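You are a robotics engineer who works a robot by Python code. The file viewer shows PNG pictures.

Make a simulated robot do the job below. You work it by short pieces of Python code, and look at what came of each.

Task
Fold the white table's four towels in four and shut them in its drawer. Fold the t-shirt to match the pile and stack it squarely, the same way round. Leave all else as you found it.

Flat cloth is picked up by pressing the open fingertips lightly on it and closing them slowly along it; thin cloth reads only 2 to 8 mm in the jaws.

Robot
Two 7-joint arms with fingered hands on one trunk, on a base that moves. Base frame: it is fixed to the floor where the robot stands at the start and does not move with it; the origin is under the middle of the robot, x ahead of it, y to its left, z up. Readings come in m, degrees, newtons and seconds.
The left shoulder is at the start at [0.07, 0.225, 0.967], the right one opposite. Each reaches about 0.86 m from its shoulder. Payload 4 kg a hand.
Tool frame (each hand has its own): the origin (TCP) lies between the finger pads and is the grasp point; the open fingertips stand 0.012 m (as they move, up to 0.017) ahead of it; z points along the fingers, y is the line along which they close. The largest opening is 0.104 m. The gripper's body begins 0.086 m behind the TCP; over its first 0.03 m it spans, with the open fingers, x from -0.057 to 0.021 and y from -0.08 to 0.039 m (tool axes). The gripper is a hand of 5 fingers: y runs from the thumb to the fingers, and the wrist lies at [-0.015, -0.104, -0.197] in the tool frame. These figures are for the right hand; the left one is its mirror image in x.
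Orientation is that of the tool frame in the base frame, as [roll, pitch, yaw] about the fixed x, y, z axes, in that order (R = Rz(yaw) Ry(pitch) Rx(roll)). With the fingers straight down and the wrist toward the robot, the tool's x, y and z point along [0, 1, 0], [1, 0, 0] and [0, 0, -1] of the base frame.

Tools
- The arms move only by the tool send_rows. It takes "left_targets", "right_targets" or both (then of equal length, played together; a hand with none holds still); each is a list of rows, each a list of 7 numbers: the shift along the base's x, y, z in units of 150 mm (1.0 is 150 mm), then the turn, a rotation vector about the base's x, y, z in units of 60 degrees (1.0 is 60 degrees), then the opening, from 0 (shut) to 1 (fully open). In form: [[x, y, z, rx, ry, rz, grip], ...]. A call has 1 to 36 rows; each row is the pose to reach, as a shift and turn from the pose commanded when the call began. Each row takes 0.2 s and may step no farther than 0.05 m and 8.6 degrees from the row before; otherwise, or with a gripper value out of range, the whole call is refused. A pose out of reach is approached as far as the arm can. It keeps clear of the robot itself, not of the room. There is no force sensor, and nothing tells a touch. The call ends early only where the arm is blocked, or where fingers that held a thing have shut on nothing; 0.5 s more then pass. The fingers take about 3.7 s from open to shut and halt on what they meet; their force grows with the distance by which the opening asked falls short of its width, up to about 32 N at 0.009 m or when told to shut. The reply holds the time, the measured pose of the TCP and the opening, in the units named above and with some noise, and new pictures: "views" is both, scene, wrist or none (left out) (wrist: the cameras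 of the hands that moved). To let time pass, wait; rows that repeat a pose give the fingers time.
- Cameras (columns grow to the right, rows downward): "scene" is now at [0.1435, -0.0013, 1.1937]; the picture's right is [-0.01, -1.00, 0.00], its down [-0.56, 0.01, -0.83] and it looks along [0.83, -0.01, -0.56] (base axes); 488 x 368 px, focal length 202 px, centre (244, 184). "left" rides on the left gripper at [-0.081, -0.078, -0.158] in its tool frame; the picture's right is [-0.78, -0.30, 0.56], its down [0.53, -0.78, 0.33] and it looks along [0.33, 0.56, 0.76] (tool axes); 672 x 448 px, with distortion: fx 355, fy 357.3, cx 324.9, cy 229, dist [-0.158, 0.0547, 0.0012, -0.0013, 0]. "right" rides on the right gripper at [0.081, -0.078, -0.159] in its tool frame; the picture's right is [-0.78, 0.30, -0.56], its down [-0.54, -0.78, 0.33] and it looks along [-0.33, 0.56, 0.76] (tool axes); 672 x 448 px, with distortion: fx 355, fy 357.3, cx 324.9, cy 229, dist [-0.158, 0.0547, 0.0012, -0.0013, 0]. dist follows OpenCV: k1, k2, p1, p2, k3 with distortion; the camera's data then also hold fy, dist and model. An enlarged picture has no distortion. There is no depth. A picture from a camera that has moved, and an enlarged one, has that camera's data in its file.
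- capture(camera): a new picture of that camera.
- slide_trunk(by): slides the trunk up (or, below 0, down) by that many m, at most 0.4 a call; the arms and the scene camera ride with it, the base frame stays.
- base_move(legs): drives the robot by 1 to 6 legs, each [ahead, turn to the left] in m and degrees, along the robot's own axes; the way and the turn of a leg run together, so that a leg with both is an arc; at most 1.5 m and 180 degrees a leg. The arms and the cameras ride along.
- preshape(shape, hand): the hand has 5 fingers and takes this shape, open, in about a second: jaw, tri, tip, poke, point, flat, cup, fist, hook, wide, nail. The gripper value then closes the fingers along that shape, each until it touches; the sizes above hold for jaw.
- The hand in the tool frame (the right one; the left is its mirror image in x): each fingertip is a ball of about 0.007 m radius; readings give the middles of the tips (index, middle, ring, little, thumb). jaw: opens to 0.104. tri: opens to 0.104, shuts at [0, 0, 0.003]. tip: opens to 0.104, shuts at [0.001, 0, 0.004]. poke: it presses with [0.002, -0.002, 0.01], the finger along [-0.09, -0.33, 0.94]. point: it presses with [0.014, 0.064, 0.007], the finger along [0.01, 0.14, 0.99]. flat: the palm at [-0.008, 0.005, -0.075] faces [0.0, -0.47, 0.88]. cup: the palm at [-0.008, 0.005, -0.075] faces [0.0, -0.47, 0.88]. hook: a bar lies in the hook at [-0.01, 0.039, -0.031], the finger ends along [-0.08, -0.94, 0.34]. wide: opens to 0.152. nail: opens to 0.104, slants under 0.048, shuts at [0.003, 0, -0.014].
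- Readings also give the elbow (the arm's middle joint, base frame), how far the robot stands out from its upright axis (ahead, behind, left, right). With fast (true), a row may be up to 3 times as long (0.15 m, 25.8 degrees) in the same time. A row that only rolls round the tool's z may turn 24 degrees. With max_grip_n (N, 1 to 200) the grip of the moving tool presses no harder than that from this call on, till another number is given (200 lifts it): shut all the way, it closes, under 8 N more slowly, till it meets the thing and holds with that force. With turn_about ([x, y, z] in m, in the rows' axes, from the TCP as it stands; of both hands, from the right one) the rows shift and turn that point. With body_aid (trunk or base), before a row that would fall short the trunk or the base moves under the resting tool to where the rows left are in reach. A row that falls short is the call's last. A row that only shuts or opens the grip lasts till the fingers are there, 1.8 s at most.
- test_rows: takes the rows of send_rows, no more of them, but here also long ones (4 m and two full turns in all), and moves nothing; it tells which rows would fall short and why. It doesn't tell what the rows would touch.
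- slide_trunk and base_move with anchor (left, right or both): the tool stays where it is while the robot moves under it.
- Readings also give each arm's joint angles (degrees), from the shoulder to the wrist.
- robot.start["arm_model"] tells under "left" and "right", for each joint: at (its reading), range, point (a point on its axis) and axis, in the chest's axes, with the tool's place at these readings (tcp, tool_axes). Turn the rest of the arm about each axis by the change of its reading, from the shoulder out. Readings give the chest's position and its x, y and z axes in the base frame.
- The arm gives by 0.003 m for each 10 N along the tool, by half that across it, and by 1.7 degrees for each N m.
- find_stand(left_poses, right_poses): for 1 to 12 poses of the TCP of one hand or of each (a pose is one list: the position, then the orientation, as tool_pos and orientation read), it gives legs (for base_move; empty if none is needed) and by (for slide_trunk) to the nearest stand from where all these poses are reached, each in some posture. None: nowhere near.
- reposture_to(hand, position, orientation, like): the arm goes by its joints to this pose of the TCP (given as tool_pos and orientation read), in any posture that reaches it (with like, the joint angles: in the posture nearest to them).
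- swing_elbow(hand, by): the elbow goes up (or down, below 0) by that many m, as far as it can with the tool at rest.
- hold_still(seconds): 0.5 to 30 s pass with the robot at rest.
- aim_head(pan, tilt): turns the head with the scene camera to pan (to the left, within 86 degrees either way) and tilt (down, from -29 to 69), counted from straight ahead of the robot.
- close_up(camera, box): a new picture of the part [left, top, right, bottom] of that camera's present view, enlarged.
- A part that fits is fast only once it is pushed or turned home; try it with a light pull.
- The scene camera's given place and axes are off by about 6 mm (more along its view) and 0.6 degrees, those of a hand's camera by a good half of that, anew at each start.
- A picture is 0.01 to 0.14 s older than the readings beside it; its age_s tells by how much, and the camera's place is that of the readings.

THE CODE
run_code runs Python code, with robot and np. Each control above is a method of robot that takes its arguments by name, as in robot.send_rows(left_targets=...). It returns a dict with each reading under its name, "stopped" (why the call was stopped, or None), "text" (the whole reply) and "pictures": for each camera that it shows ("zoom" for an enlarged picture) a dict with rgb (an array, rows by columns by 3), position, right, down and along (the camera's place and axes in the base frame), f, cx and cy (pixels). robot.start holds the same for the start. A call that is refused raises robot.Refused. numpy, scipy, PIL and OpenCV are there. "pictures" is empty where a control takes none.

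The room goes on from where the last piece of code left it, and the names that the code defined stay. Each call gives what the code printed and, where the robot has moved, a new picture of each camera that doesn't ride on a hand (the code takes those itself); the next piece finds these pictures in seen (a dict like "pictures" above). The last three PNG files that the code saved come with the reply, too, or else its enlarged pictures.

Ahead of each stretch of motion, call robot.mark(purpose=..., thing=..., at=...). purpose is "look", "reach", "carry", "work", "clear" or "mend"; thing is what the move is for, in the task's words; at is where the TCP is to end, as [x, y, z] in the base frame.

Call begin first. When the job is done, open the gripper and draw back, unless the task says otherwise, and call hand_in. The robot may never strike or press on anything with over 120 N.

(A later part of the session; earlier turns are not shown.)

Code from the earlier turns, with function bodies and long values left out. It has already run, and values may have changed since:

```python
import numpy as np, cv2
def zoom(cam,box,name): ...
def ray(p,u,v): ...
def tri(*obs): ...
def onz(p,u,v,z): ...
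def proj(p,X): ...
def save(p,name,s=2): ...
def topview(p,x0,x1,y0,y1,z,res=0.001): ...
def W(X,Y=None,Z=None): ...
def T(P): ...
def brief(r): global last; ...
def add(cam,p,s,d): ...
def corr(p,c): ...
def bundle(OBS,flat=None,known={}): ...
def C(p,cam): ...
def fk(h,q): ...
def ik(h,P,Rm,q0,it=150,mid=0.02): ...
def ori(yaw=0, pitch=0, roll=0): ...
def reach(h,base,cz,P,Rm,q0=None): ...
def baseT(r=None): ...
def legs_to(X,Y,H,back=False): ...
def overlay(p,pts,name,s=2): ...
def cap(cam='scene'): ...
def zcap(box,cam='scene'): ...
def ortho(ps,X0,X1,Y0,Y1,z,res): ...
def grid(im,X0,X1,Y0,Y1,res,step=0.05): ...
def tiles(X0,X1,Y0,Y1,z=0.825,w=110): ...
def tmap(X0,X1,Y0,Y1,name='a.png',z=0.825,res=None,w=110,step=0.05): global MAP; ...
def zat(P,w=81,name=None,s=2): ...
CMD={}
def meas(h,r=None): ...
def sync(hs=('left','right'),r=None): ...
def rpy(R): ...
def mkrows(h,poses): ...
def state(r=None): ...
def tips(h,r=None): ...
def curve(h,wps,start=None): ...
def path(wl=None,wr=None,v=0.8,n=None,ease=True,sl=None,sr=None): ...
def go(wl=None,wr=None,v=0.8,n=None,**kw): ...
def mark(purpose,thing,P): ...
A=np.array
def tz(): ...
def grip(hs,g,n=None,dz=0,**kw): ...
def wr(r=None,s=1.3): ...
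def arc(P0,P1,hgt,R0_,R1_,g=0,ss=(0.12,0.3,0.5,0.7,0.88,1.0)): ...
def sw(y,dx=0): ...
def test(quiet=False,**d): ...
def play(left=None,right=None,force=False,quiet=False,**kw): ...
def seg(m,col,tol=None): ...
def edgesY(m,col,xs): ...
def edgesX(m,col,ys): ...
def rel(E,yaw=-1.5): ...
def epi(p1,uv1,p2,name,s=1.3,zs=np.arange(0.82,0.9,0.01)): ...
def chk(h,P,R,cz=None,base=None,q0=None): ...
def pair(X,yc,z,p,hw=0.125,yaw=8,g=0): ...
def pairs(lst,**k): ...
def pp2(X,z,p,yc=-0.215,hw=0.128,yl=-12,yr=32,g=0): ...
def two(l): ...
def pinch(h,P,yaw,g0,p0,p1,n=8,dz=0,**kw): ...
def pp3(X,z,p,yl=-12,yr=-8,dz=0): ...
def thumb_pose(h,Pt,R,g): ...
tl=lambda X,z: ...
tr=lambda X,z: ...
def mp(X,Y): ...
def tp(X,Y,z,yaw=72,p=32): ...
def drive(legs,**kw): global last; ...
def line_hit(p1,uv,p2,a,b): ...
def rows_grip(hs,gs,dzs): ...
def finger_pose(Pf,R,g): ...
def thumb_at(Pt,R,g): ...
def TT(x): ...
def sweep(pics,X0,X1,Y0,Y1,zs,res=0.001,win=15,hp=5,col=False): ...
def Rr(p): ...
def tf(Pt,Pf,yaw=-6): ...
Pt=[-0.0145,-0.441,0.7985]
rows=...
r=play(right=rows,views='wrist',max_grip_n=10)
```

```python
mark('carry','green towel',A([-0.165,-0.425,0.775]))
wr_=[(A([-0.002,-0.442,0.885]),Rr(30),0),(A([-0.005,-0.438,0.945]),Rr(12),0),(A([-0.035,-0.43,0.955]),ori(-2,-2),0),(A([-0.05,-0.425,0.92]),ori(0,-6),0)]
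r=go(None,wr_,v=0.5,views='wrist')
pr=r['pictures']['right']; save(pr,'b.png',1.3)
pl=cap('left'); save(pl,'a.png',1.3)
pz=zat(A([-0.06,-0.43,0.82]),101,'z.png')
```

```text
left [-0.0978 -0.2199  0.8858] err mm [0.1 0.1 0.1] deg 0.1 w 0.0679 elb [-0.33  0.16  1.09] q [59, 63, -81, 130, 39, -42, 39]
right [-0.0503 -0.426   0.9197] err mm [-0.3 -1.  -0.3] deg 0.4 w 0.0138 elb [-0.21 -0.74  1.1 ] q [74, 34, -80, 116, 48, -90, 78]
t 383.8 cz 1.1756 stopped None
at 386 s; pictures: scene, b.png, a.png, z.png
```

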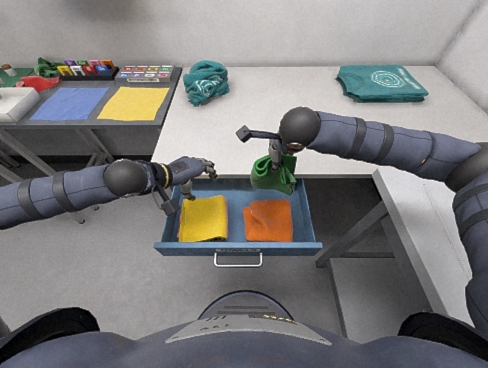

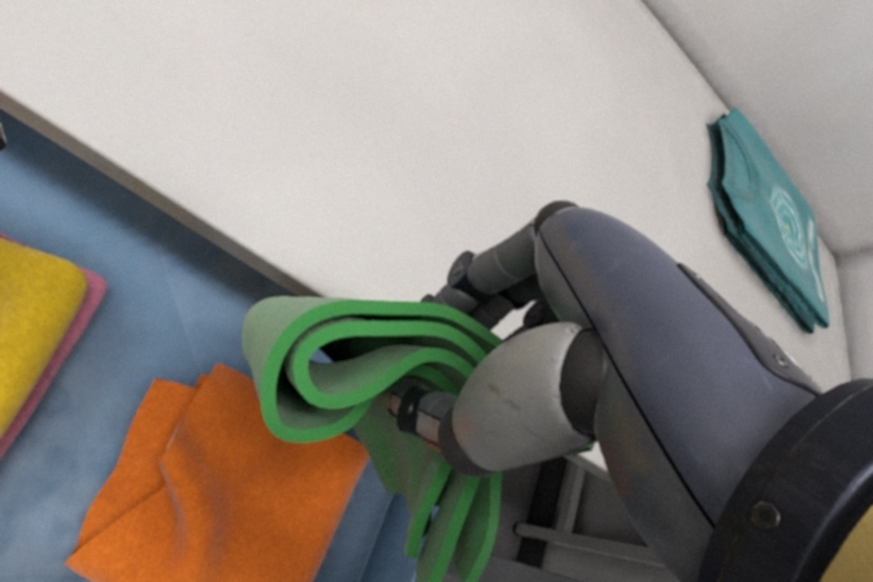

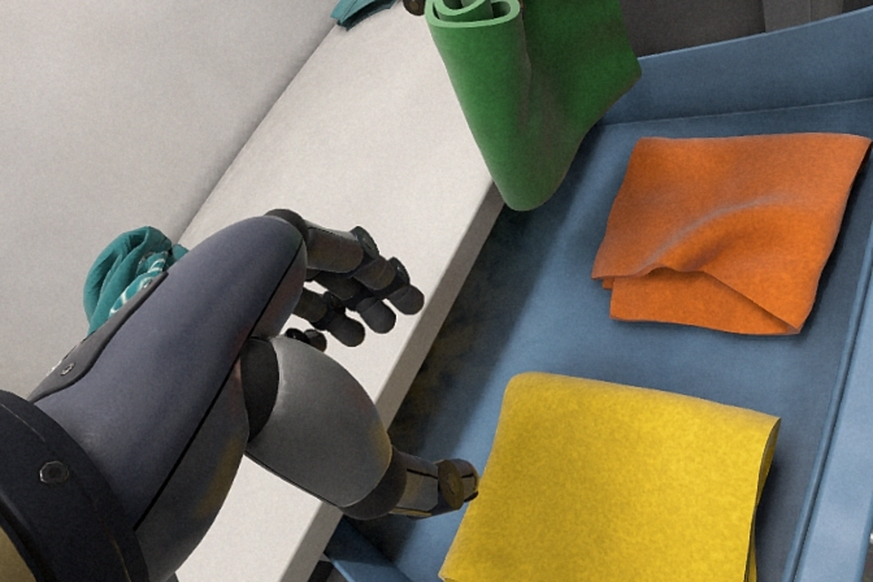

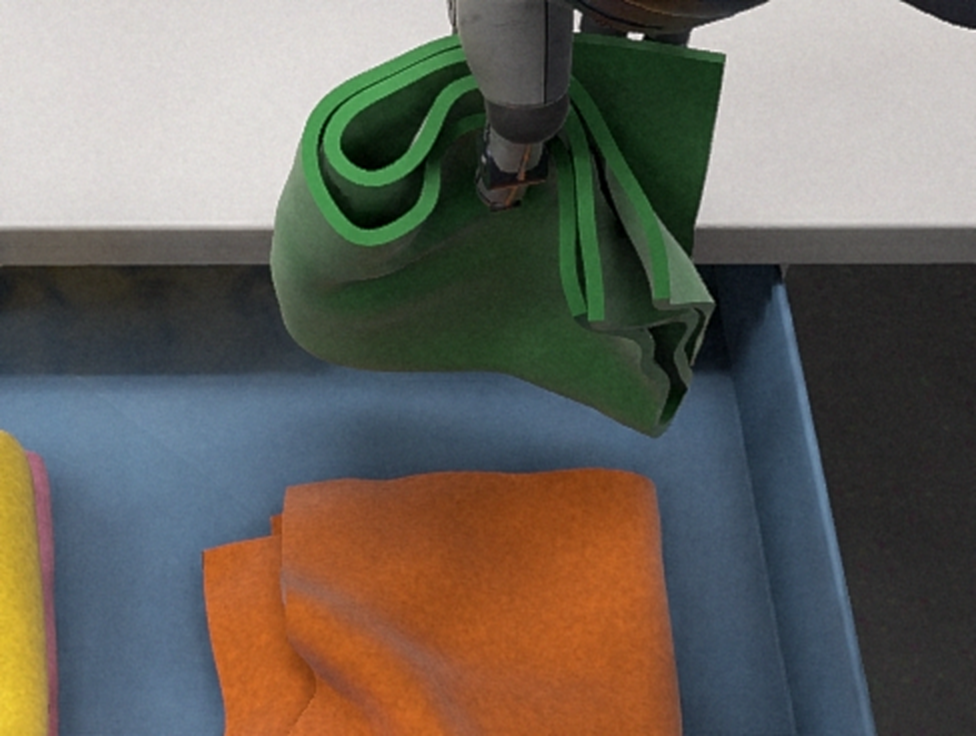

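```python
Y_=-0.422
wr_=[(A([-0.034,-0.424,0.885]),ori(10,-6),0),(A([-0.034,Y_,0.856]),ori(10,-4),0),(A([-0.075,Y_,0.846]),ori(7,8),0),(A([-0.115,Y_,0.826]),ori(4,16),0),(A([-0.146,Y_,0.798]),ori(1,16),0),(A([-0.163,Y_,0.776]),ori(0,10),0)]
r=go(None,wr_,n=14,views='wrist')
pr=r['pictures']['right']; save(pr,'b.png',1.3)
pl=cap('left'); save(pl,'a.png',1.3)
```

```text
left [-0.0977 -0.2197  0.8855] err mm [ 0.2  0.3 -0.2] deg 0.1 w 0.0679 elb [-0.33  0.16  1.09] q [59, 63, -81, 130, 39, -42, 39]
right [-0.1631 -0.4224  0.7757] err mm [-0.1 -0.4 -0.3] deg 0.3 w 0.0138 elb [-0.28 -0.75  0.98] q [47, 35, -99, 128, -5, -93, 97]
t 388.8 cz 1.1757 stopped None
at 389 s; pictures: scene, b.png, a.png
```

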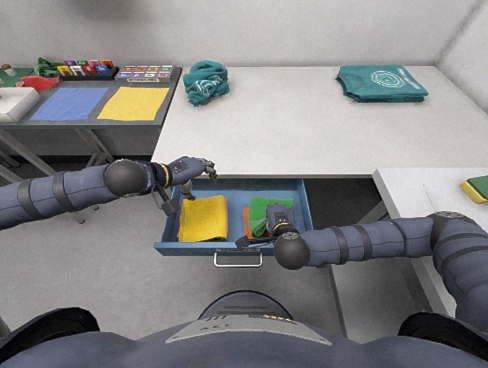

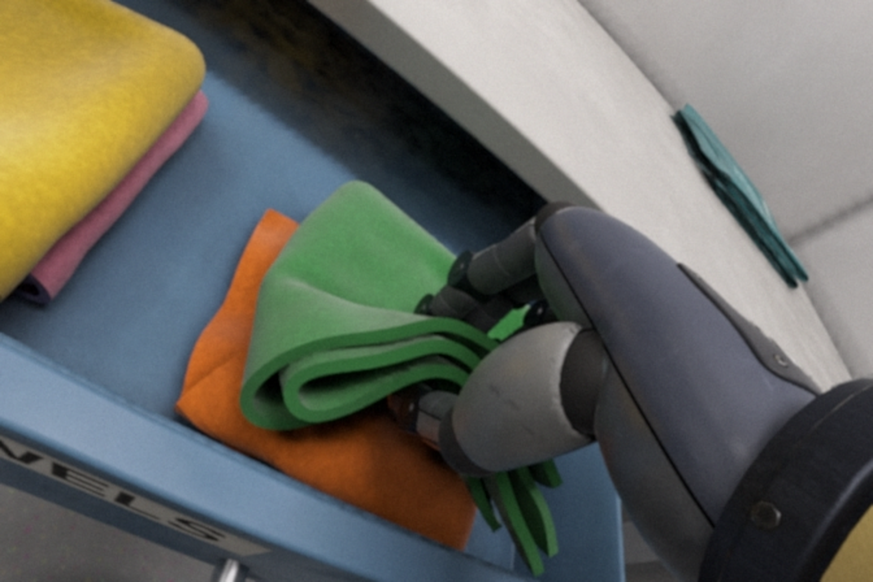

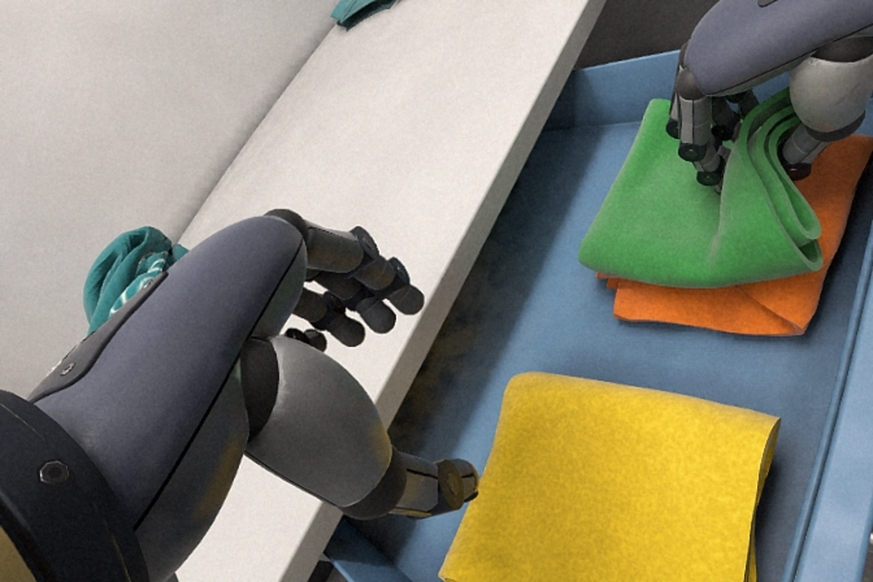

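```python
mark('clear','green towel',A([-0.17,-0.43,0.87]))
rows=[(A([x,Y_,z_]),ori(0,pt),g) for x,z_,pt,g in [(-0.163,0.777,10,0.17),(-0.163,0.779,9,0.22),(-0.163,0.782,8,0.27),(-0.163,0.786,7,0.33),(-0.163,0.792,6,0.39),(-0.164,0.80,5,0.45),(-0.166,0.812,4,0.5),(-0.170,0.83,2,0.55),(-0.174,0.85,0,0.55)]]
r=play(right=rows,views='wrist')
pr=r['pictures']['right']; save(pr,'b.png',1.3)
pl=cap('left'); save(pl,'a.png',1.3)
pz=zat(A([-0.12,-0.32,0.75]),130,'z.png')
```

```text
left [-0.0979 -0.2198  0.8856] err mm [ 0.1  0.2 -0.1] deg 0.1 w 0.0679 elb [-0.33  0.16  1.09] q [59, 63, -81, 130, 39, -42, 39]
right [-0.1738 -0.4223  0.8506] err mm [ 0.2 -0.3  0.6] deg 0.4 w 0.0554 elb [-0.25 -0.75  1.01] q [54, 35, -87, 137, 20, -101, 91]
t 391.5 cz 1.1759 stopped None
at 392 s; pictures: scene, b.png, a.png, z.png
```

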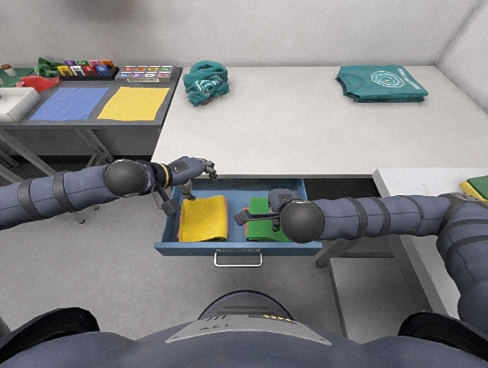

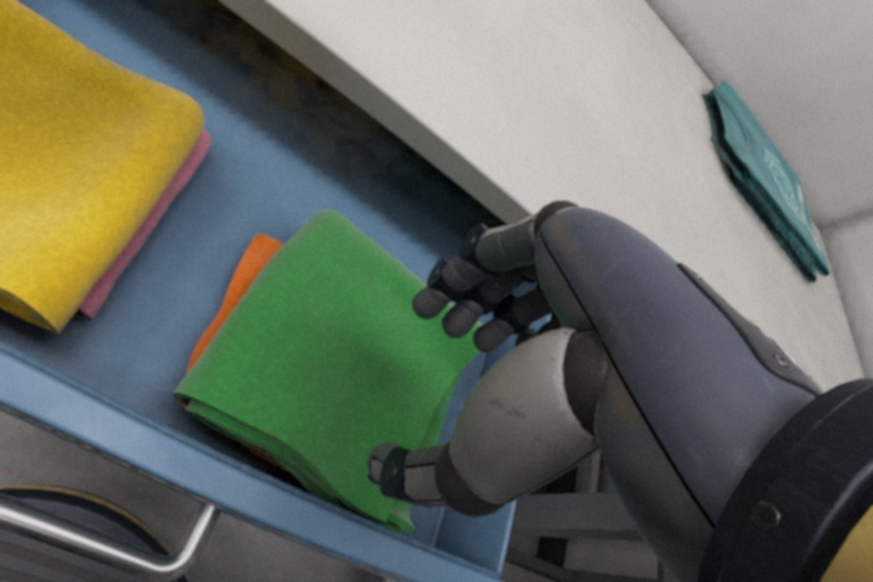

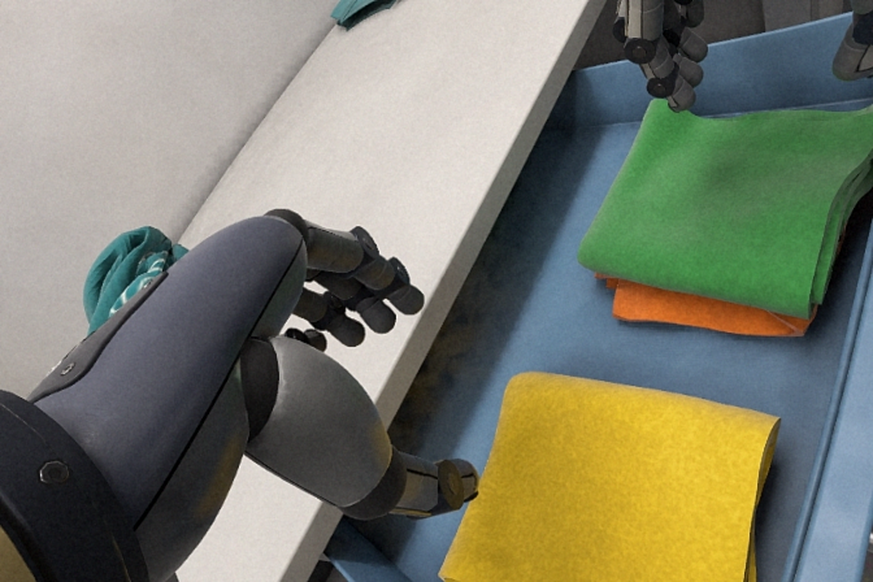

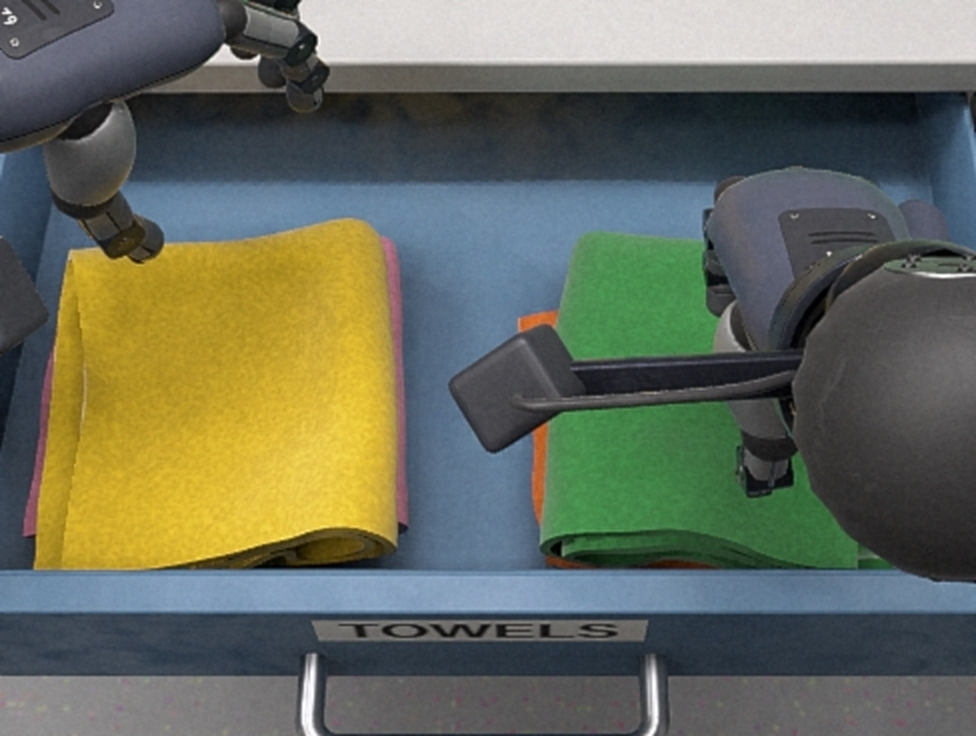

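```python
zr=zcap([120,260,400,447],'right'); save(zr,'b.png',1.3)
zl=zcap([430,50,672,270],'left'); save(zl,'a.png',1.3)
zr2=zcap([120,150,400,430],'right'); zs_=zat(A([-0.12,-0.40,0.75]),81,'z.png')
Xs,Ys,Z,S=sweep([zl,zr2],-0.21,-0.04,-0.50,-0.34,np.arange(0.72,0.81,0.0015),hp=3,win=12)
print(Ys[::15].round(3))
for i in range(0,len(Xs),15): print(round(Xs[i],3),(Z[i,::15]*1000).round().astype(int),(S[i,::15]*100).round().astype(int))
zl2=zcap([330,280,620,447],'left'); zs2=zat(A([-0.12,-0.2,0.75]),81,'z2.png')
Xs,Ys,Z,S=sweep([zl2,zs2],-0.21,-0.04,-0.29,-0.13,np.arange(0.72,0.81,0.0015),hp=3,win=12)
print(Ys[::15].round(3))
for i in range(0,len(Xs),15): print(round(Xs[i],3),(Z[i,::15]*1000).round().astype(int),(S[i,::15]*100).round().astype(int))
save(zr,'b.png',1.3); save(zl,'a.png',1.3)
```

```text
[-0.34  -0.355 -0.37  -0.385 -0.4   -0.415 -0.43  -0.445 -0.46  -0.475 -0.49 ]
-0.04 [744 745 744 769 768 768 769 733 724 766 786] [16 20 67 62 63 66 59 60 29 37 27]
-0.055 [720 747 747 754 751 751 750 748 799 780 724] [25 44 44 36 41 44 51 35 20 13 11]
-0.07 [723 730 784 766 765 765 763 763 771 775 727] [39 18 26 24 30 44 49 16 27 13  7]
-0.085 [727 732 805 766 786 783 760 759 780 795 793] [47 31 23 16 28 38 28 21 21 17 19]
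-0.1 [729 730 768 766 802 796 760 759 757 759 759] [39 23 24 25 33 31 23 22 21 20 20]
-0.115 [754 733 769 768 808 792 760 757 757 757 757] [71 27 22 15 25 20 22 24 28 27 33]
-0.13 [754 733 801 766 763 762 760 757 757 759 810] [79 23 12 20 15 17 25 27 21 23 24]
-0.145 [756 738 771 768 766 763 762 760 762 778 762] [65 31 17 18 16 17 29 29 24 32 29]
-0.16 [756 738 771 771 768 766 765 763 763 781 762] [40 31 23 23  8 10 20 23 19 43 16]
-0.175 [756 733 772 772 772 739 766 766 786 784 787] [45 23 32 23 14 11 13 16 12 21 18]
-0.19 [726 772 775 775 777 735 729 765 802 738 745] [50 14 21 25 23 20 13 22 14 27 13]
-0.205 [760 760 763 763 760 742 756 802 799 721 757] [44 70 76 77 72 62 31 18 33 19 13]
[-0.13  -0.145 -0.16  -0.175 -0.19  -0.205 -0.22  -0.235 -0.25  -0.265 -0.28 ]
-0.04 [756 732 724 730 726 777 777 774 774 772 738] [18 12 22 33 22 64 68 71 68 50 19]
-0.055 [757 727 729 745 724 760 778 778 771 762 738] [20  7  4 16 11 32 39 45 52 23 43]
-0.07 [772 778 810 720 759 760 792 795 769 762 739] [46 19  5 12 36 39 39 43 46 16 62]
-0.085 [784 754 760 757 756 757 759 807 768 766 741] [67 39 40 32 37 40 47 39 38 19 60]
-0.1 [763 756 756 753 754 756 756 759 766 766 744] [71 46 45 36 41 40 43 51 49 26 50]
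-0.115 [783 750 754 753 751 753 756 759 765 768 747] [35 22 48 45 44 50 53 45 40 33 54]
-0.13 [793 808 750 750 753 754 756 760 765 769 748] [ 4  9 26 49 52 49 48 38 49 42 50]
-0.145 [810 721 751 751 753 754 754 759 765 769 750] [ 0 -1  7 45 60 52 45 36 49 46 42]
-0.16 [789 721 742 753 753 754 756 760 766 771 753] [ 0  0  7 29 52 57 51 51 47 56 38]
-0.175 [720 742 760 753 753 756 759 763 771 774 762] [ 0  0  1 12 34 45 48 48 45 54 33]
-0.19 [720 790 808 807 754 757 760 766 774 777 763] [ 0  0  0  3 10 46 44 41 41 43 39]
-0.205 [720 720 799 759 742 760 762 766 774 777 765] [ 0  0  0  0  3 15 43 57 65 81 46]
at 392 s; pictures: z2.png, b.png, a.png
```

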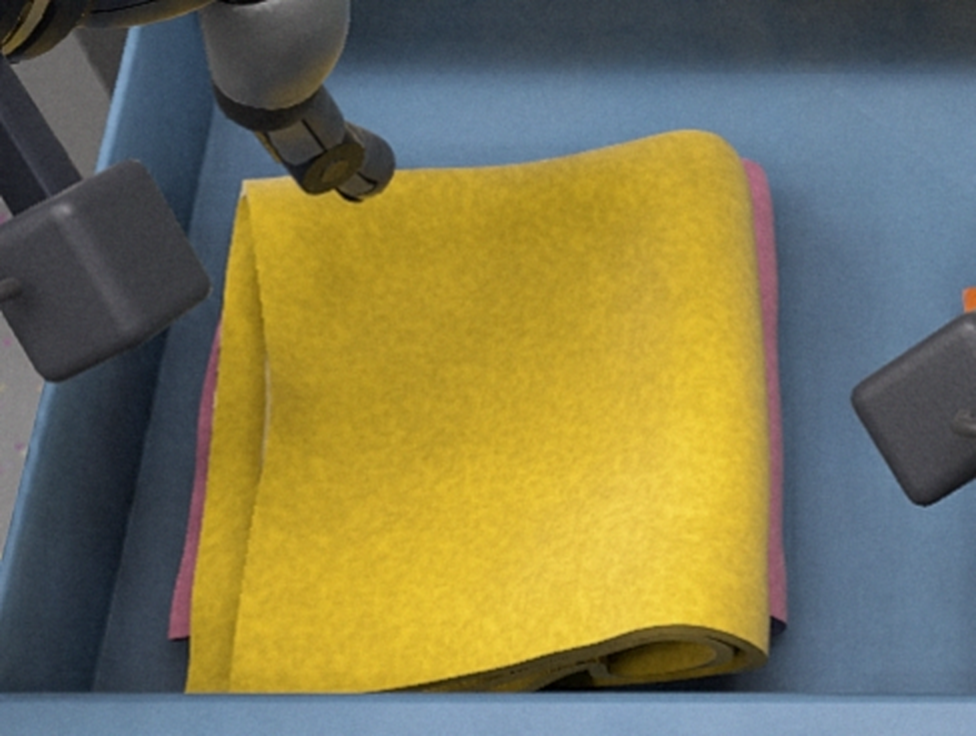

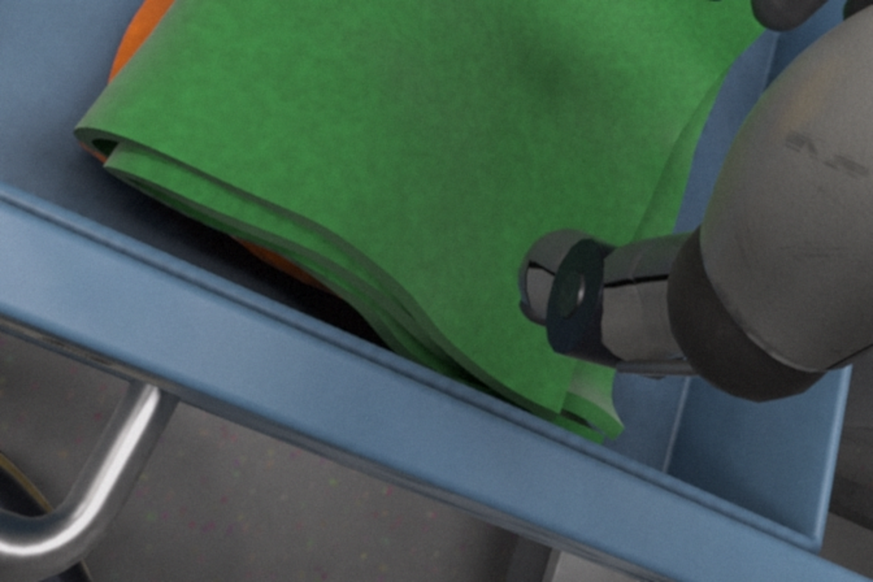

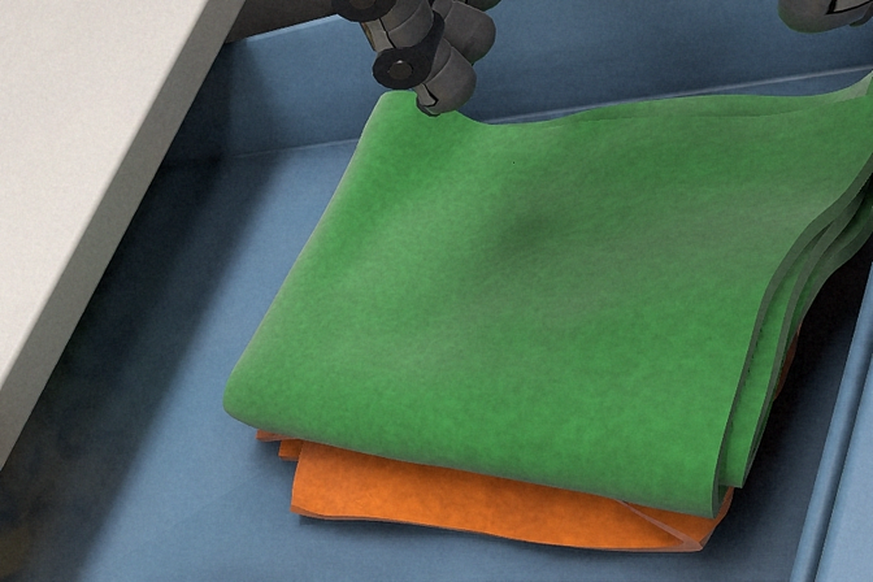

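```python
zs_=zat(A([-0.25,-0.3,0.76]),150,'z.png')
wl=[(A([-0.19,-0.175,0.865]),ori(-52,26),0.45),(A([-0.285,-0.15,0.835]),ori(-58,46),0.25),(A([-0.30,-0.16,0.775]),ori(-55,64),0.08),(A([-0.283,-0.17,0.752]),ori(-50,70),0.0)]
pp=path(wl,None,v=0.8); print(len(pp['left']),test(**pp))
for P_,R_,g in wl+[(A([-0.15,-0.17,0.75]),ori(-30,72),0),(A([-0.012,-0.17,0.748]),ori(-8,74),0)]: chk('left',P_,R_)
```

```text
10 True
left [-0.19  -0.175  0.865] e 0.0 [ 24.  84. -67. 136.  -7.  -6.  63.] [-0.45  0.21  1.13]
left [-0.285 -0.15   0.835] e 0.0 [-55.  42.  13. 124. -42.  44.  68.] [-0.66  0.1   1.02]
left [-0.3   -0.16   0.775] e 0.0 [-44.  25.   5. 100. -34.  68.  48.] [-0.67  0.02  0.95]
left [-0.283 -0.17   0.752] e 0.0 [-38.  17.   6.  91. -35.  75.  45.] [-0.65 -0.02  0.91]
left [-0.15 -0.17  0.75] e 0.0 [-24.  -1.  14.  87. -44.  63.  46.] [-0.59 -0.12  0.87]
left [-0.012 -0.17   0.748] e 0.0 [   6.   28.  -50.   74. -121.  -60.  151.] [-0.43  0.02  0.88]
at 392 s; pictures: scene, z.png
```

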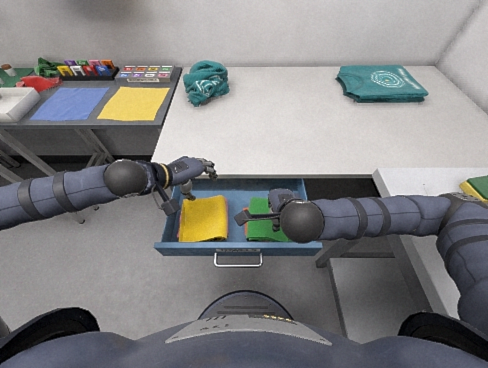

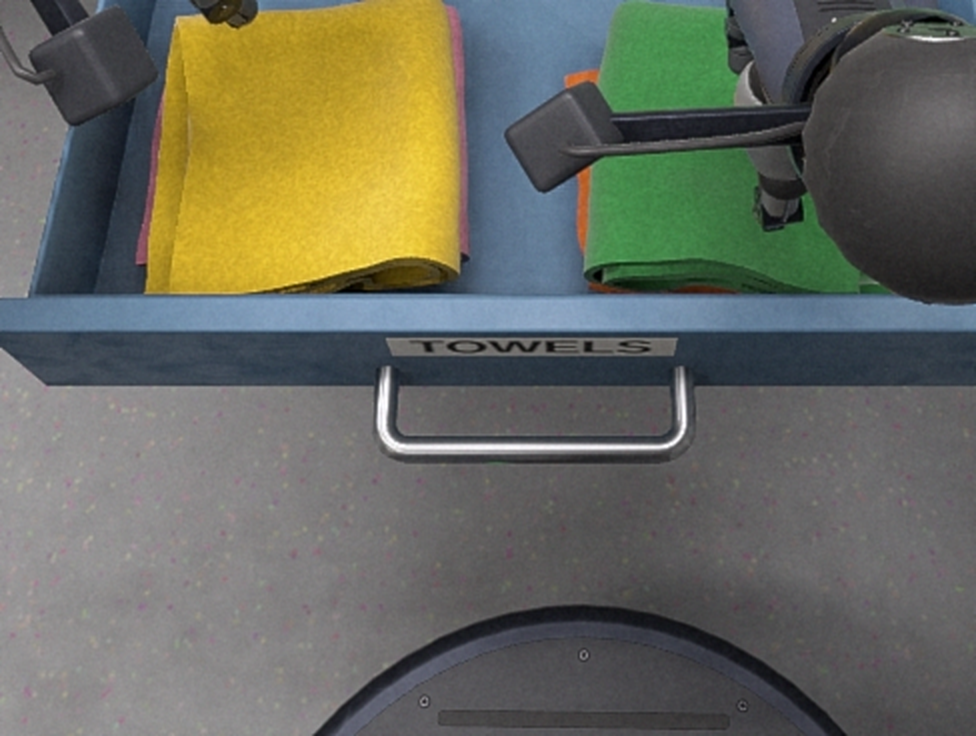

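```python
print('front face',T(onz(zs_,200/2,331/2,0.789)),T(onz(zs_,200/2,385/2,0.706)))
mark('reach','drawer',wl[-1][0])
r=play(**pp,views='wrist')
print(tips('left'))
save(r['pictures']['left'],'a.png',1.3)
R_=CMD['left'][1]
wl2=[(A([-0.245,-0.17,0.75]),ori(-45,70),0),(A([-0.15,-0.17,0.748]),ori(-32,72),0),(A([-0.024,-0.17,0.745]),ori(-18,74),0)]
pp=path(wl2,None,n=18); print(test(**pp))
```

```text
front face [-0.243  -0.1737  0.789 ] [-0.2441 -0.1541  0.706 ]
left [-0.283  -0.1689  0.7524] err mm [-0.   1.1  0.4] deg 0.2 w 0.0 elb [-0.65 -0.02  0.92] q [-38, 17, 6, 91, -35, 74, 45]
right [-0.1743 -0.4224  0.8498] err mm [-0.3 -0.4 -0.2] deg 0.4 w 0.0554 elb [-0.25 -0.75  1.01] q [55, 35, -88, 137, 20, -101, 92]
t 396.3 cz 1.1758 stopped None
[[-0.285  -0.1762  0.7537]
 [-0.272  -0.166   0.7544]
 [-0.2597 -0.1527  0.7562]
 [-0.2568 -0.1349  0.7628]
 [-0.2821 -0.1687  0.7461]]
True
at 397 s; pictures: scene, a.png
```

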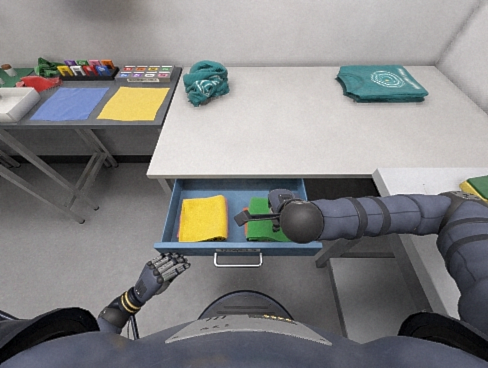

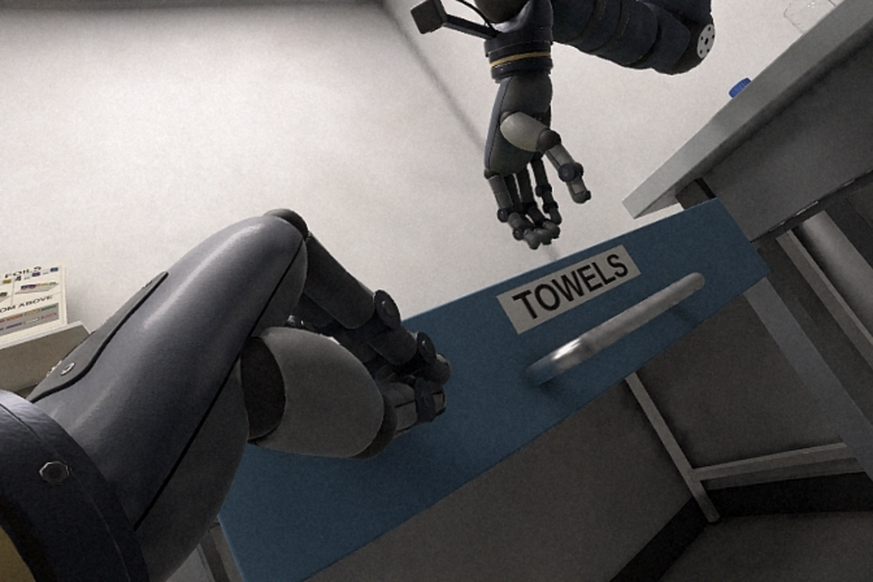

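```python
mark('work','drawer',A([-0.011,-0.17,0.745]))
wl2=[(A([-0.245,-0.17,0.75]),ori(-45,70),0),(A([-0.15,-0.17,0.748]),ori(-32,72),0),(A([-0.017,-0.17,0.745]),ori(-18,74),0)]
r=go(wl2,None,n=20,views='wrist')
print(tips('left'))
pl=r['pictures']['left'];save(pl,'a.png',1.3)
zs_=zat(A([0,-0.32,0.76]),130,'z.png')
```

```text
left [-0.0176 -0.1691  0.7454] err mm [-0.6  0.9  0.4] deg 0.0 w 0.0 elb [-0.49 -0.08  0.85] q [-6, 7, -4, 72, -12, 48, 19]
right [-0.1746 -0.4226  0.8499] err mm [-0.6 -0.6 -0.1] deg 0.4 w 0.0554 elb [-0.25 -0.75  1.01] q [55, 35, -88, 137, 20, -101, 92]
t 402.1 cz 1.1757 stopped None
[[-0.0157 -0.1757  0.7467]
 [-0.0103 -0.1605  0.7462]
 [-0.0099 -0.1431  0.7467]
 [-0.0142 -0.1262  0.7539]
 [-0.0169 -0.1685  0.7377]]
at 403 s; pictures: scene, a.png, z.png
```

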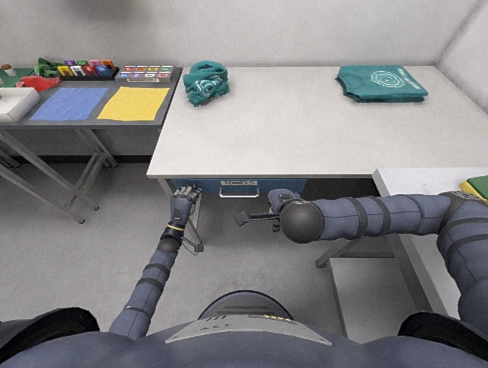

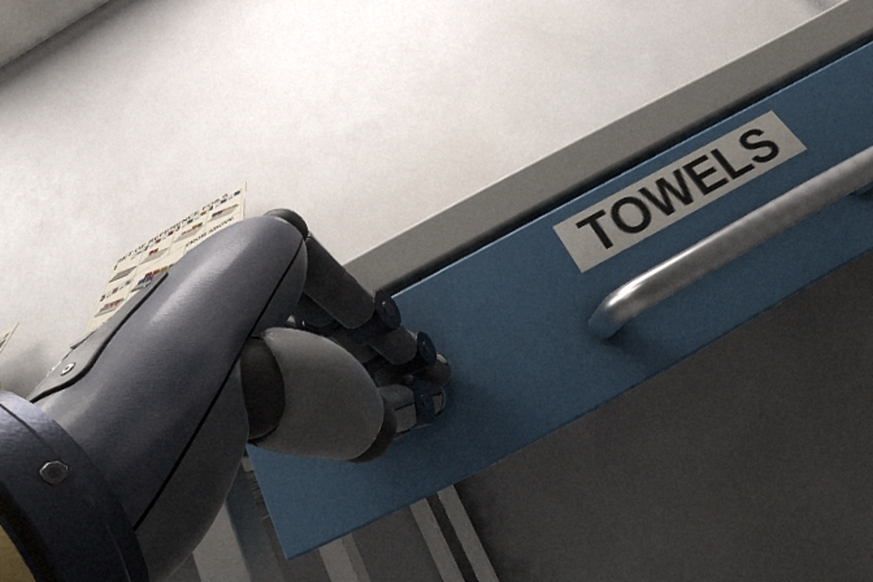

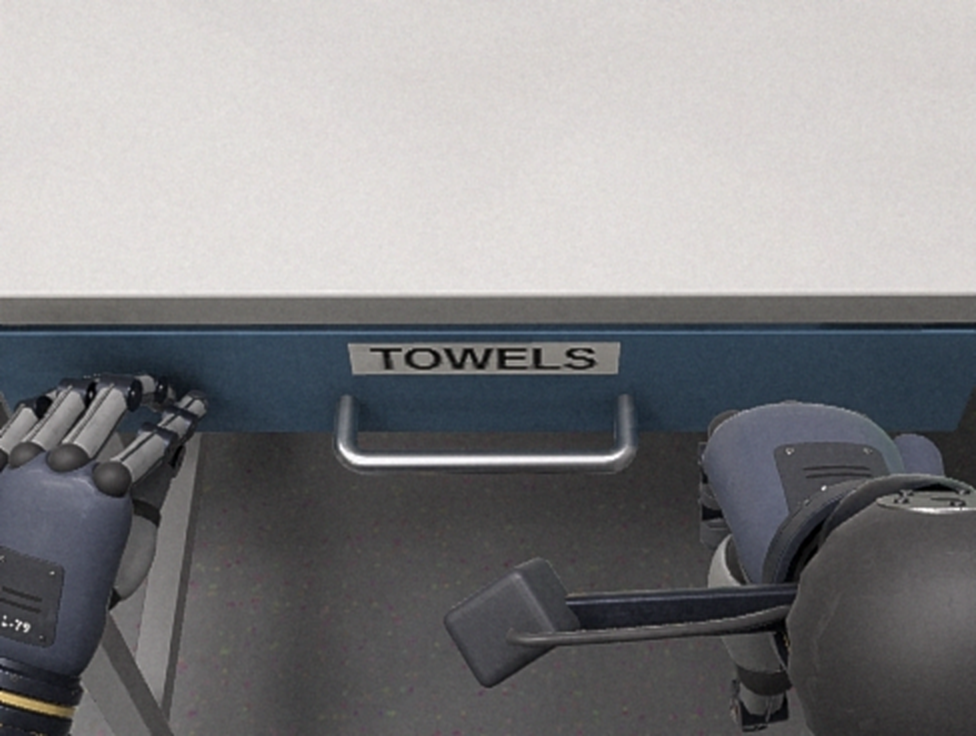

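```python
print('before',T(onz(zs_,480/2,331/2,0.789)),T(onz(zs_,480/2,461/2,0.7345)))
r=go([(A([-0.0065,-0.17,0.745]),ori(-18,74),0)],None,n=3,views='wrist')
print(tips('left'))
pl=r['pictures']['left'];save(pl,'a.png',1.3)
zs_=zat(A([0,-0.32,0.76]),130,'z.png')
```

```text
before [ 0.0011 -0.317   0.789 ] [-0.038  -0.3164  0.7345]
left [-0.0096 -0.1692  0.7463] err mm [-3.1  0.8  1.3] deg 0.1 w 0.0 elb [-0.48 -0.08  0.85] q [-5, 7, -4, 70, -12, 48, 19]
right [-0.1755 -0.4226  0.8504] err mm [-1.5 -0.6  0.4] deg 0.4 w 0.0554 elb [-0.25 -0.75  1.01] q [55, 35, -88, 137, 20, -101, 92]
t 406.5 cz 1.1757 stopped None
[[-0.0077 -0.1758  0.7476]
 [-0.0036 -0.16    0.7463]
 [-0.0035 -0.1434  0.7475]
 [-0.0062 -0.1263  0.7548]
 [-0.0089 -0.1686  0.7386]]
at 408 s; pictures: scene, a.png, z.png
```

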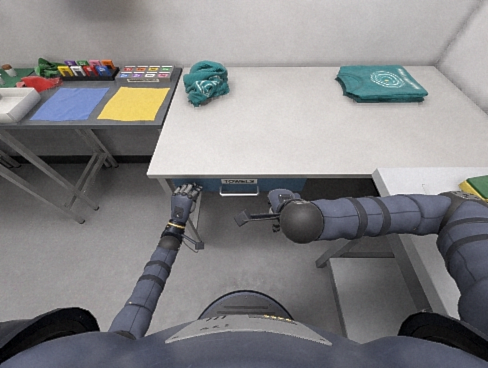

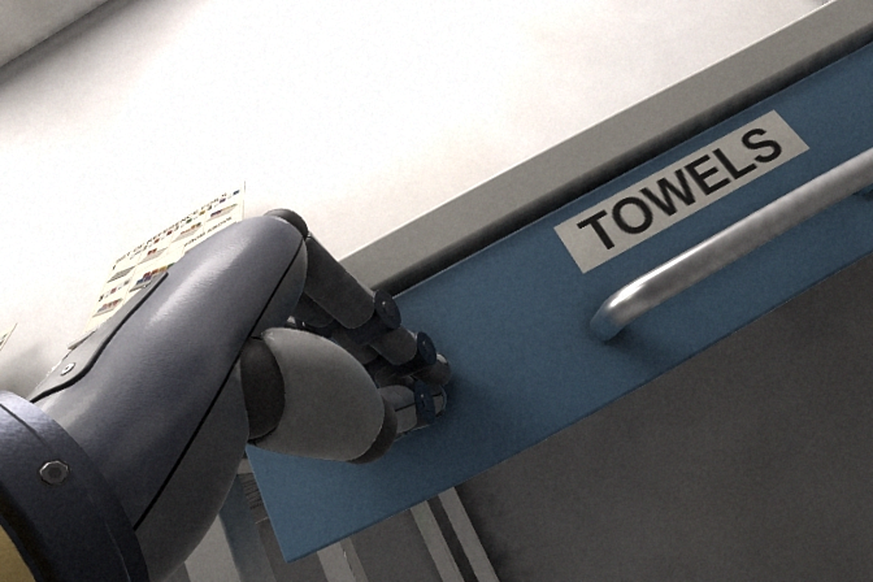

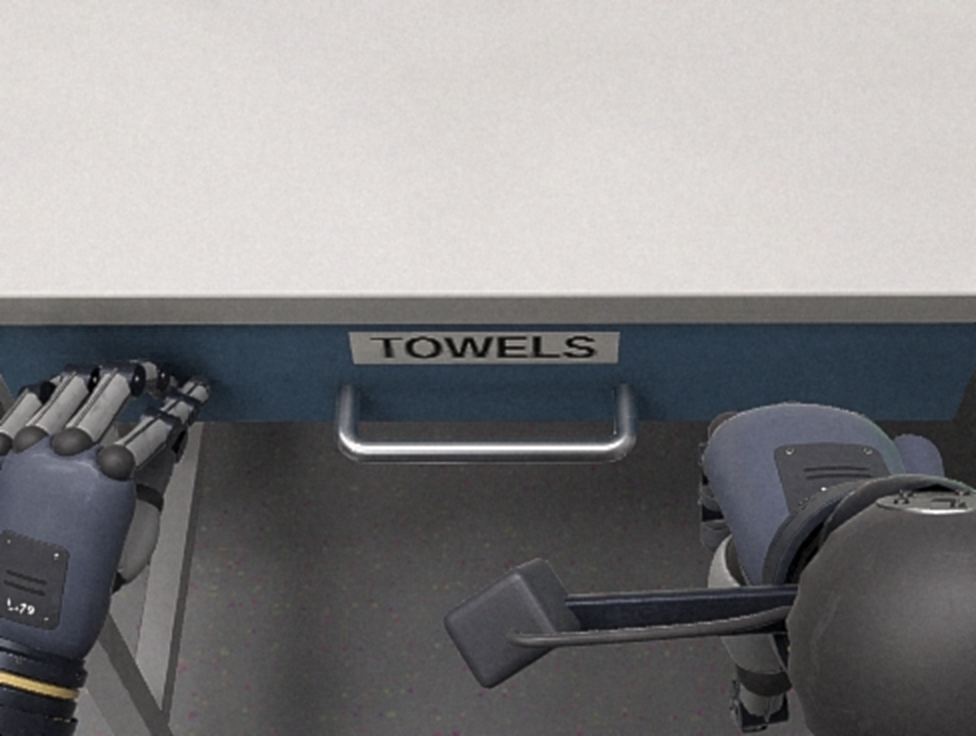

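```python
print(r['text'][:2500])
print([k for k in r.keys()])
print(robot.start['text'][:3000])
```

```text
time: 406.5
left_tool_pos: [0.6439, 0.1086, 0.7463]
left_orientation: [105.9, 0.0, 88.7]
left_gripper_width: 0.0
left_shape: jaw
left_fingertips: [[-0.0057, 0.0023, 0.0034], [0.0106, 0.0008, 0.0028], [0.0264, 0.0006, -0.0023], [0.0419, 0.0054, -0.0119], [0.0008, -0.0073, 0.0026]]
left_joint angles: [-4.8, 7.3, -4.5, 70.4, -12.2, 48.3, 19.2]
left_elbow: [0.163, 0.058, 0.848]
right_tool_pos: [0.5573, -0.1816, 0.8504]
right_orientation: [-179.9, -0.3, 106.8]
right_gripper_width: 0.0554
right_shape: jaw
right_fingertips: [[0.0061, 0.0351, 0.0043], [-0.0109, 0.0357, 0.0035], [-0.0289, 0.0348, 0.0008], [-0.043, 0.0374, -0.0127], [-0.001, -0.0369, 0.0026]]
right_joint angles: [54.9, 35.4, -87.6, 137.0, 19.9, -101.0, 91.8]
right_elbow: [0.578, -0.513, 1.015]
left joints allow a turn about the tool's z of: [180.0, -50.0]
trunk travel left (down, up): [-0.671, 0.269]
robot x, y, heading: [0.1795, -0.215, 16.6]
stands out: [0.55, 0.27, 0.32, 0.46]
chest position: [0.1765, -0.2145, 1.1757]
chest axes: [[0.9597, 0.2811, 0.0015], [-0.2811, 0.9597, 0.0003], [-0.0014, -0.0007, 1.0]]
head pan, tilt: [-0.1, 55.9]
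['stopped', 'text', 'time', 'left_tool_pos', 'left_orientation', 'left_gripper_width', 'left_shape', 'left_fingertips', 'left_joint angles', 'left_elbow', 'right_tool_pos', 'right_orientation', 'right_gripper_width', 'right_shape', 'right_fingertips', 'right_joint angles', 'right_elbow', "left joints allow a turn about the tool's z of", 'trunk travel left (down, up)', 'robot x, y, heading', 'stands out', 'chest position', 'chest axes', 'head pan, tilt', 'pictures']
time: 0.0
left_tool_pos: [0.5794, 0.1931, 0.9515]
left_orientation: [-179.9, 0.0, 90.0]
left_gripper_width: 0.1037
left_shape: jaw
left_fingertips: [[-0.0059, 0.0584, 0.0034], [0.011, 0.0597, 0.004], [0.0276, 0.0595, -0.0001], [0.0429, 0.0565, -0.0187], [0.0003, -0.0582, 0.0015]]
left_joint angles: [94.0, 42.0, -62.3, 99.5, 66.9, -97.8, 50.1]
left_elbow: [0.326, 0.432, 0.994]
right_tool_pos: [0.5774, -0.2476, 0.952]
right_orientation: [180.0, 0.0, 90.0]
right_gripper_width: 0.1037
right_shape: jaw
right_fingertips: [[0.0058, 0.0578, 0.002], [-0.0113, 0.0588, 0.0041], [-0.0274, 0.0597, 0.0001], [-0.0428, 0.0566, -0.0195], [0.0004, -0.0589, 0.0027]]
right_joint angles: [89.0, 47.5, -54.9, 99.7, -113.6, 98.6, -137.5]
right_elbow: [0.305, -0.457, 0.975]
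trunk travel left (down, up): [-0.462, 0.478]
robot x, y, heading: [0.0021, -0.0018, 0.0]
stands out: [0.66, 0.27, 0.51, 0.54]
chest position: [0.0002, 0.0, 0.9671]
chest axes: [[1.0, 0.0, -0.0002], [0.0, 1.0, 0.0], [0.0002, 0.0, 1.0]]
head pan, tilt: [-0.8, 34.4]
at 408 s; pictures: none, as the robot has not moved
```

```python
def pose(P,R): return list(W(A(P)).round(4))+[round(float(x),2) for x in rpy(R)]
def stand(lp=None,rp=None):
    kw={}
    if lp: kw['left_poses']=[pose(*x) for x in lp]
    if rp: kw['right_poses']=[pose(*x) for x in rp]
    try: o=robot.find_stand(**kw)
    except Exception as e: print('refused',e); return
    X,Y,H=baseT(); 
    legs=o.get('legs'); 
    if legs is None: print(o['text'][:300]); return
    for a_,t_ in legs:
        n_=50
        for i in range(n_):
            H+=t_/n_/2; X+=a_/n_*np.cos(np.radians(H)); Y+=a_/n_*np.sin(np.radians(H)); H+=t_/n_/2
    print('stand',round(X,3),round(Y,3),round(H,1),'by',o.get('by'),legs)
print(pose([0,0,1],ori(0,0)))
stand([([0.66,-0.85,1.14],ori(-20,60))],[([0.66,-1.09,1.14],ori(-20,60))])
stand([([0.66,-0.85,1.14],ori(0,0))],[([0.66,-1.09,1.14],ori(0,0))])
stand([([0.72,-0.2,0.84],ori(0,0))],[([0.72,-0.5,0.84],ori(0,0))])
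```

```text
[np.float64(0.6048), np.float64(0.2735), np.float64(1.0), 180.0, 0.0, 106.6]
legs: None
by: None
legs: None
by: None
stand -0.022 -0.347 0.0 by -0.1 [[0.525, 0.0]]
at 410 s; pictures: scene
```

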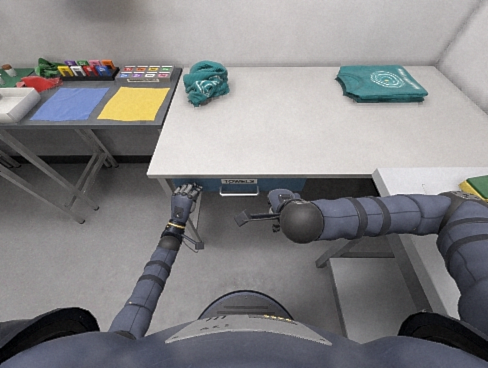

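```python
for X_ in (0.6,0.66,0.76,0.8,0.86,0.95): 
    print(X_,end=' '); stand([([X_,-0.2,0.84],ori(0,0))],[([X_,-0.5,0.84],ori(0,0))])
for Y_ in (-0.9,-1.1,-1.25): 
    print(Y_,end=' '); stand(None,[([0.1,Y_,1.1],ori(0,0))])
```

```text
0.6 stand -0.022 -0.347 0.0 by 0.0 [[0.525, 0.0]]
0.66 stand -0.022 -0.347 0.0 by -0.1 [[0.525, 0.0]]
0.76 legs: None
by: None
0.8 legs: None
by: None
0.86 legs: None
by: None
0.95 legs: None
by: None
-0.9 stand -0.472 -0.422 0.0 by 0.0 [[0.0, -45.0], [0.1061, 0.0], [0.0, 45.0]]
-1.1 stand -0.397 -0.497 0.0 by 0.1 [[0.0, -45.0], [0.2121, 0.0], [0.0, 45.0]]
-1.25 stand -0.172 -0.497 -0.0 by 0.1 [[0.0, -21.8], [0.4039, 0.0], [0.0, 21.8]]
at 414 s; pictures: scene
```

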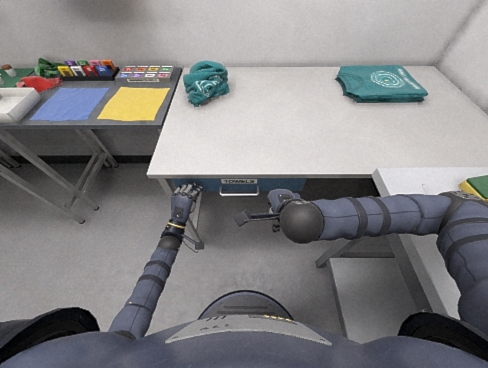

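```python
mark('clear','drawer',A([-0.05,-0.13,0.95]))
wl=[(A([-0.075,-0.165,0.755]),ori(-22,68),0.1),(A([-0.11,-0.15,0.83]),ori(-20,42),0.3),(A([-0.075,-0.14,0.915]),ori(-10,22),0.5),(A([-0.01,-0.13,0.97]),ori(0,14),0.6)]
wr_=[(A([-0.17,-0.44,0.87]),ori(28,4),0.55),(A([-0.17,-0.46,0.89]),ori(58,8),0.55),(A([-0.17,-0.48,0.91]),ori(88,12),0.55),(A([-0.17,-0.50,0.93]),ori(118,15),0.55)]
pp=path(wl,wr_,v=0.95); print(len(pp['left']),test(**pp))
```

```text
16 True
at 415 s; pictures: scene
```

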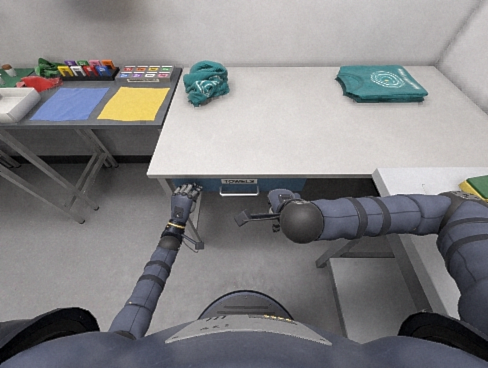

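```python
r=play(**pp,views='wrist')
pr=r['pictures']['right']; save(pr,'b.png',1.5)
zs_=zat(A([0,-0.32,0.76]),130,'z.png')
print('handle',T(onz(zs_,480/2,450/2,0.7345)))
X,Y,H=baseT()
print(proj(pr,W(A([[X,Y,z_] for z_ in (0.2,0.4,0.6,0.8,1.0)])))*1.5)
```

```text
left [-0.0102 -0.1294  0.9705] err mm [-0.2  0.6  0.5] deg 0.3 w 0.0621 elb [-0.33  0.06  0.95] q [29, 36, -22, 127, 21, -91, 37]
right [-0.17   -0.501   0.9307] err mm [-0.  -1.   0.7] deg 0.2 w 0.0555 elb [-0.3  -0.85  1.14] q [79, 60, -91, 109, 134, -68, -83]
t 420.8 cz 1.1759 stopped None
handle [-0.0314 -0.3163  0.7345]
[[  98.4467  388.396 ]
 [ 117.7295  316.5255]
 [ 148.8061  211.8227]
 [ 203.4985   51.7466]
 [ 298.8865 -221.3383]]
at 421 s; pictures: scene, b.png, z.png
```

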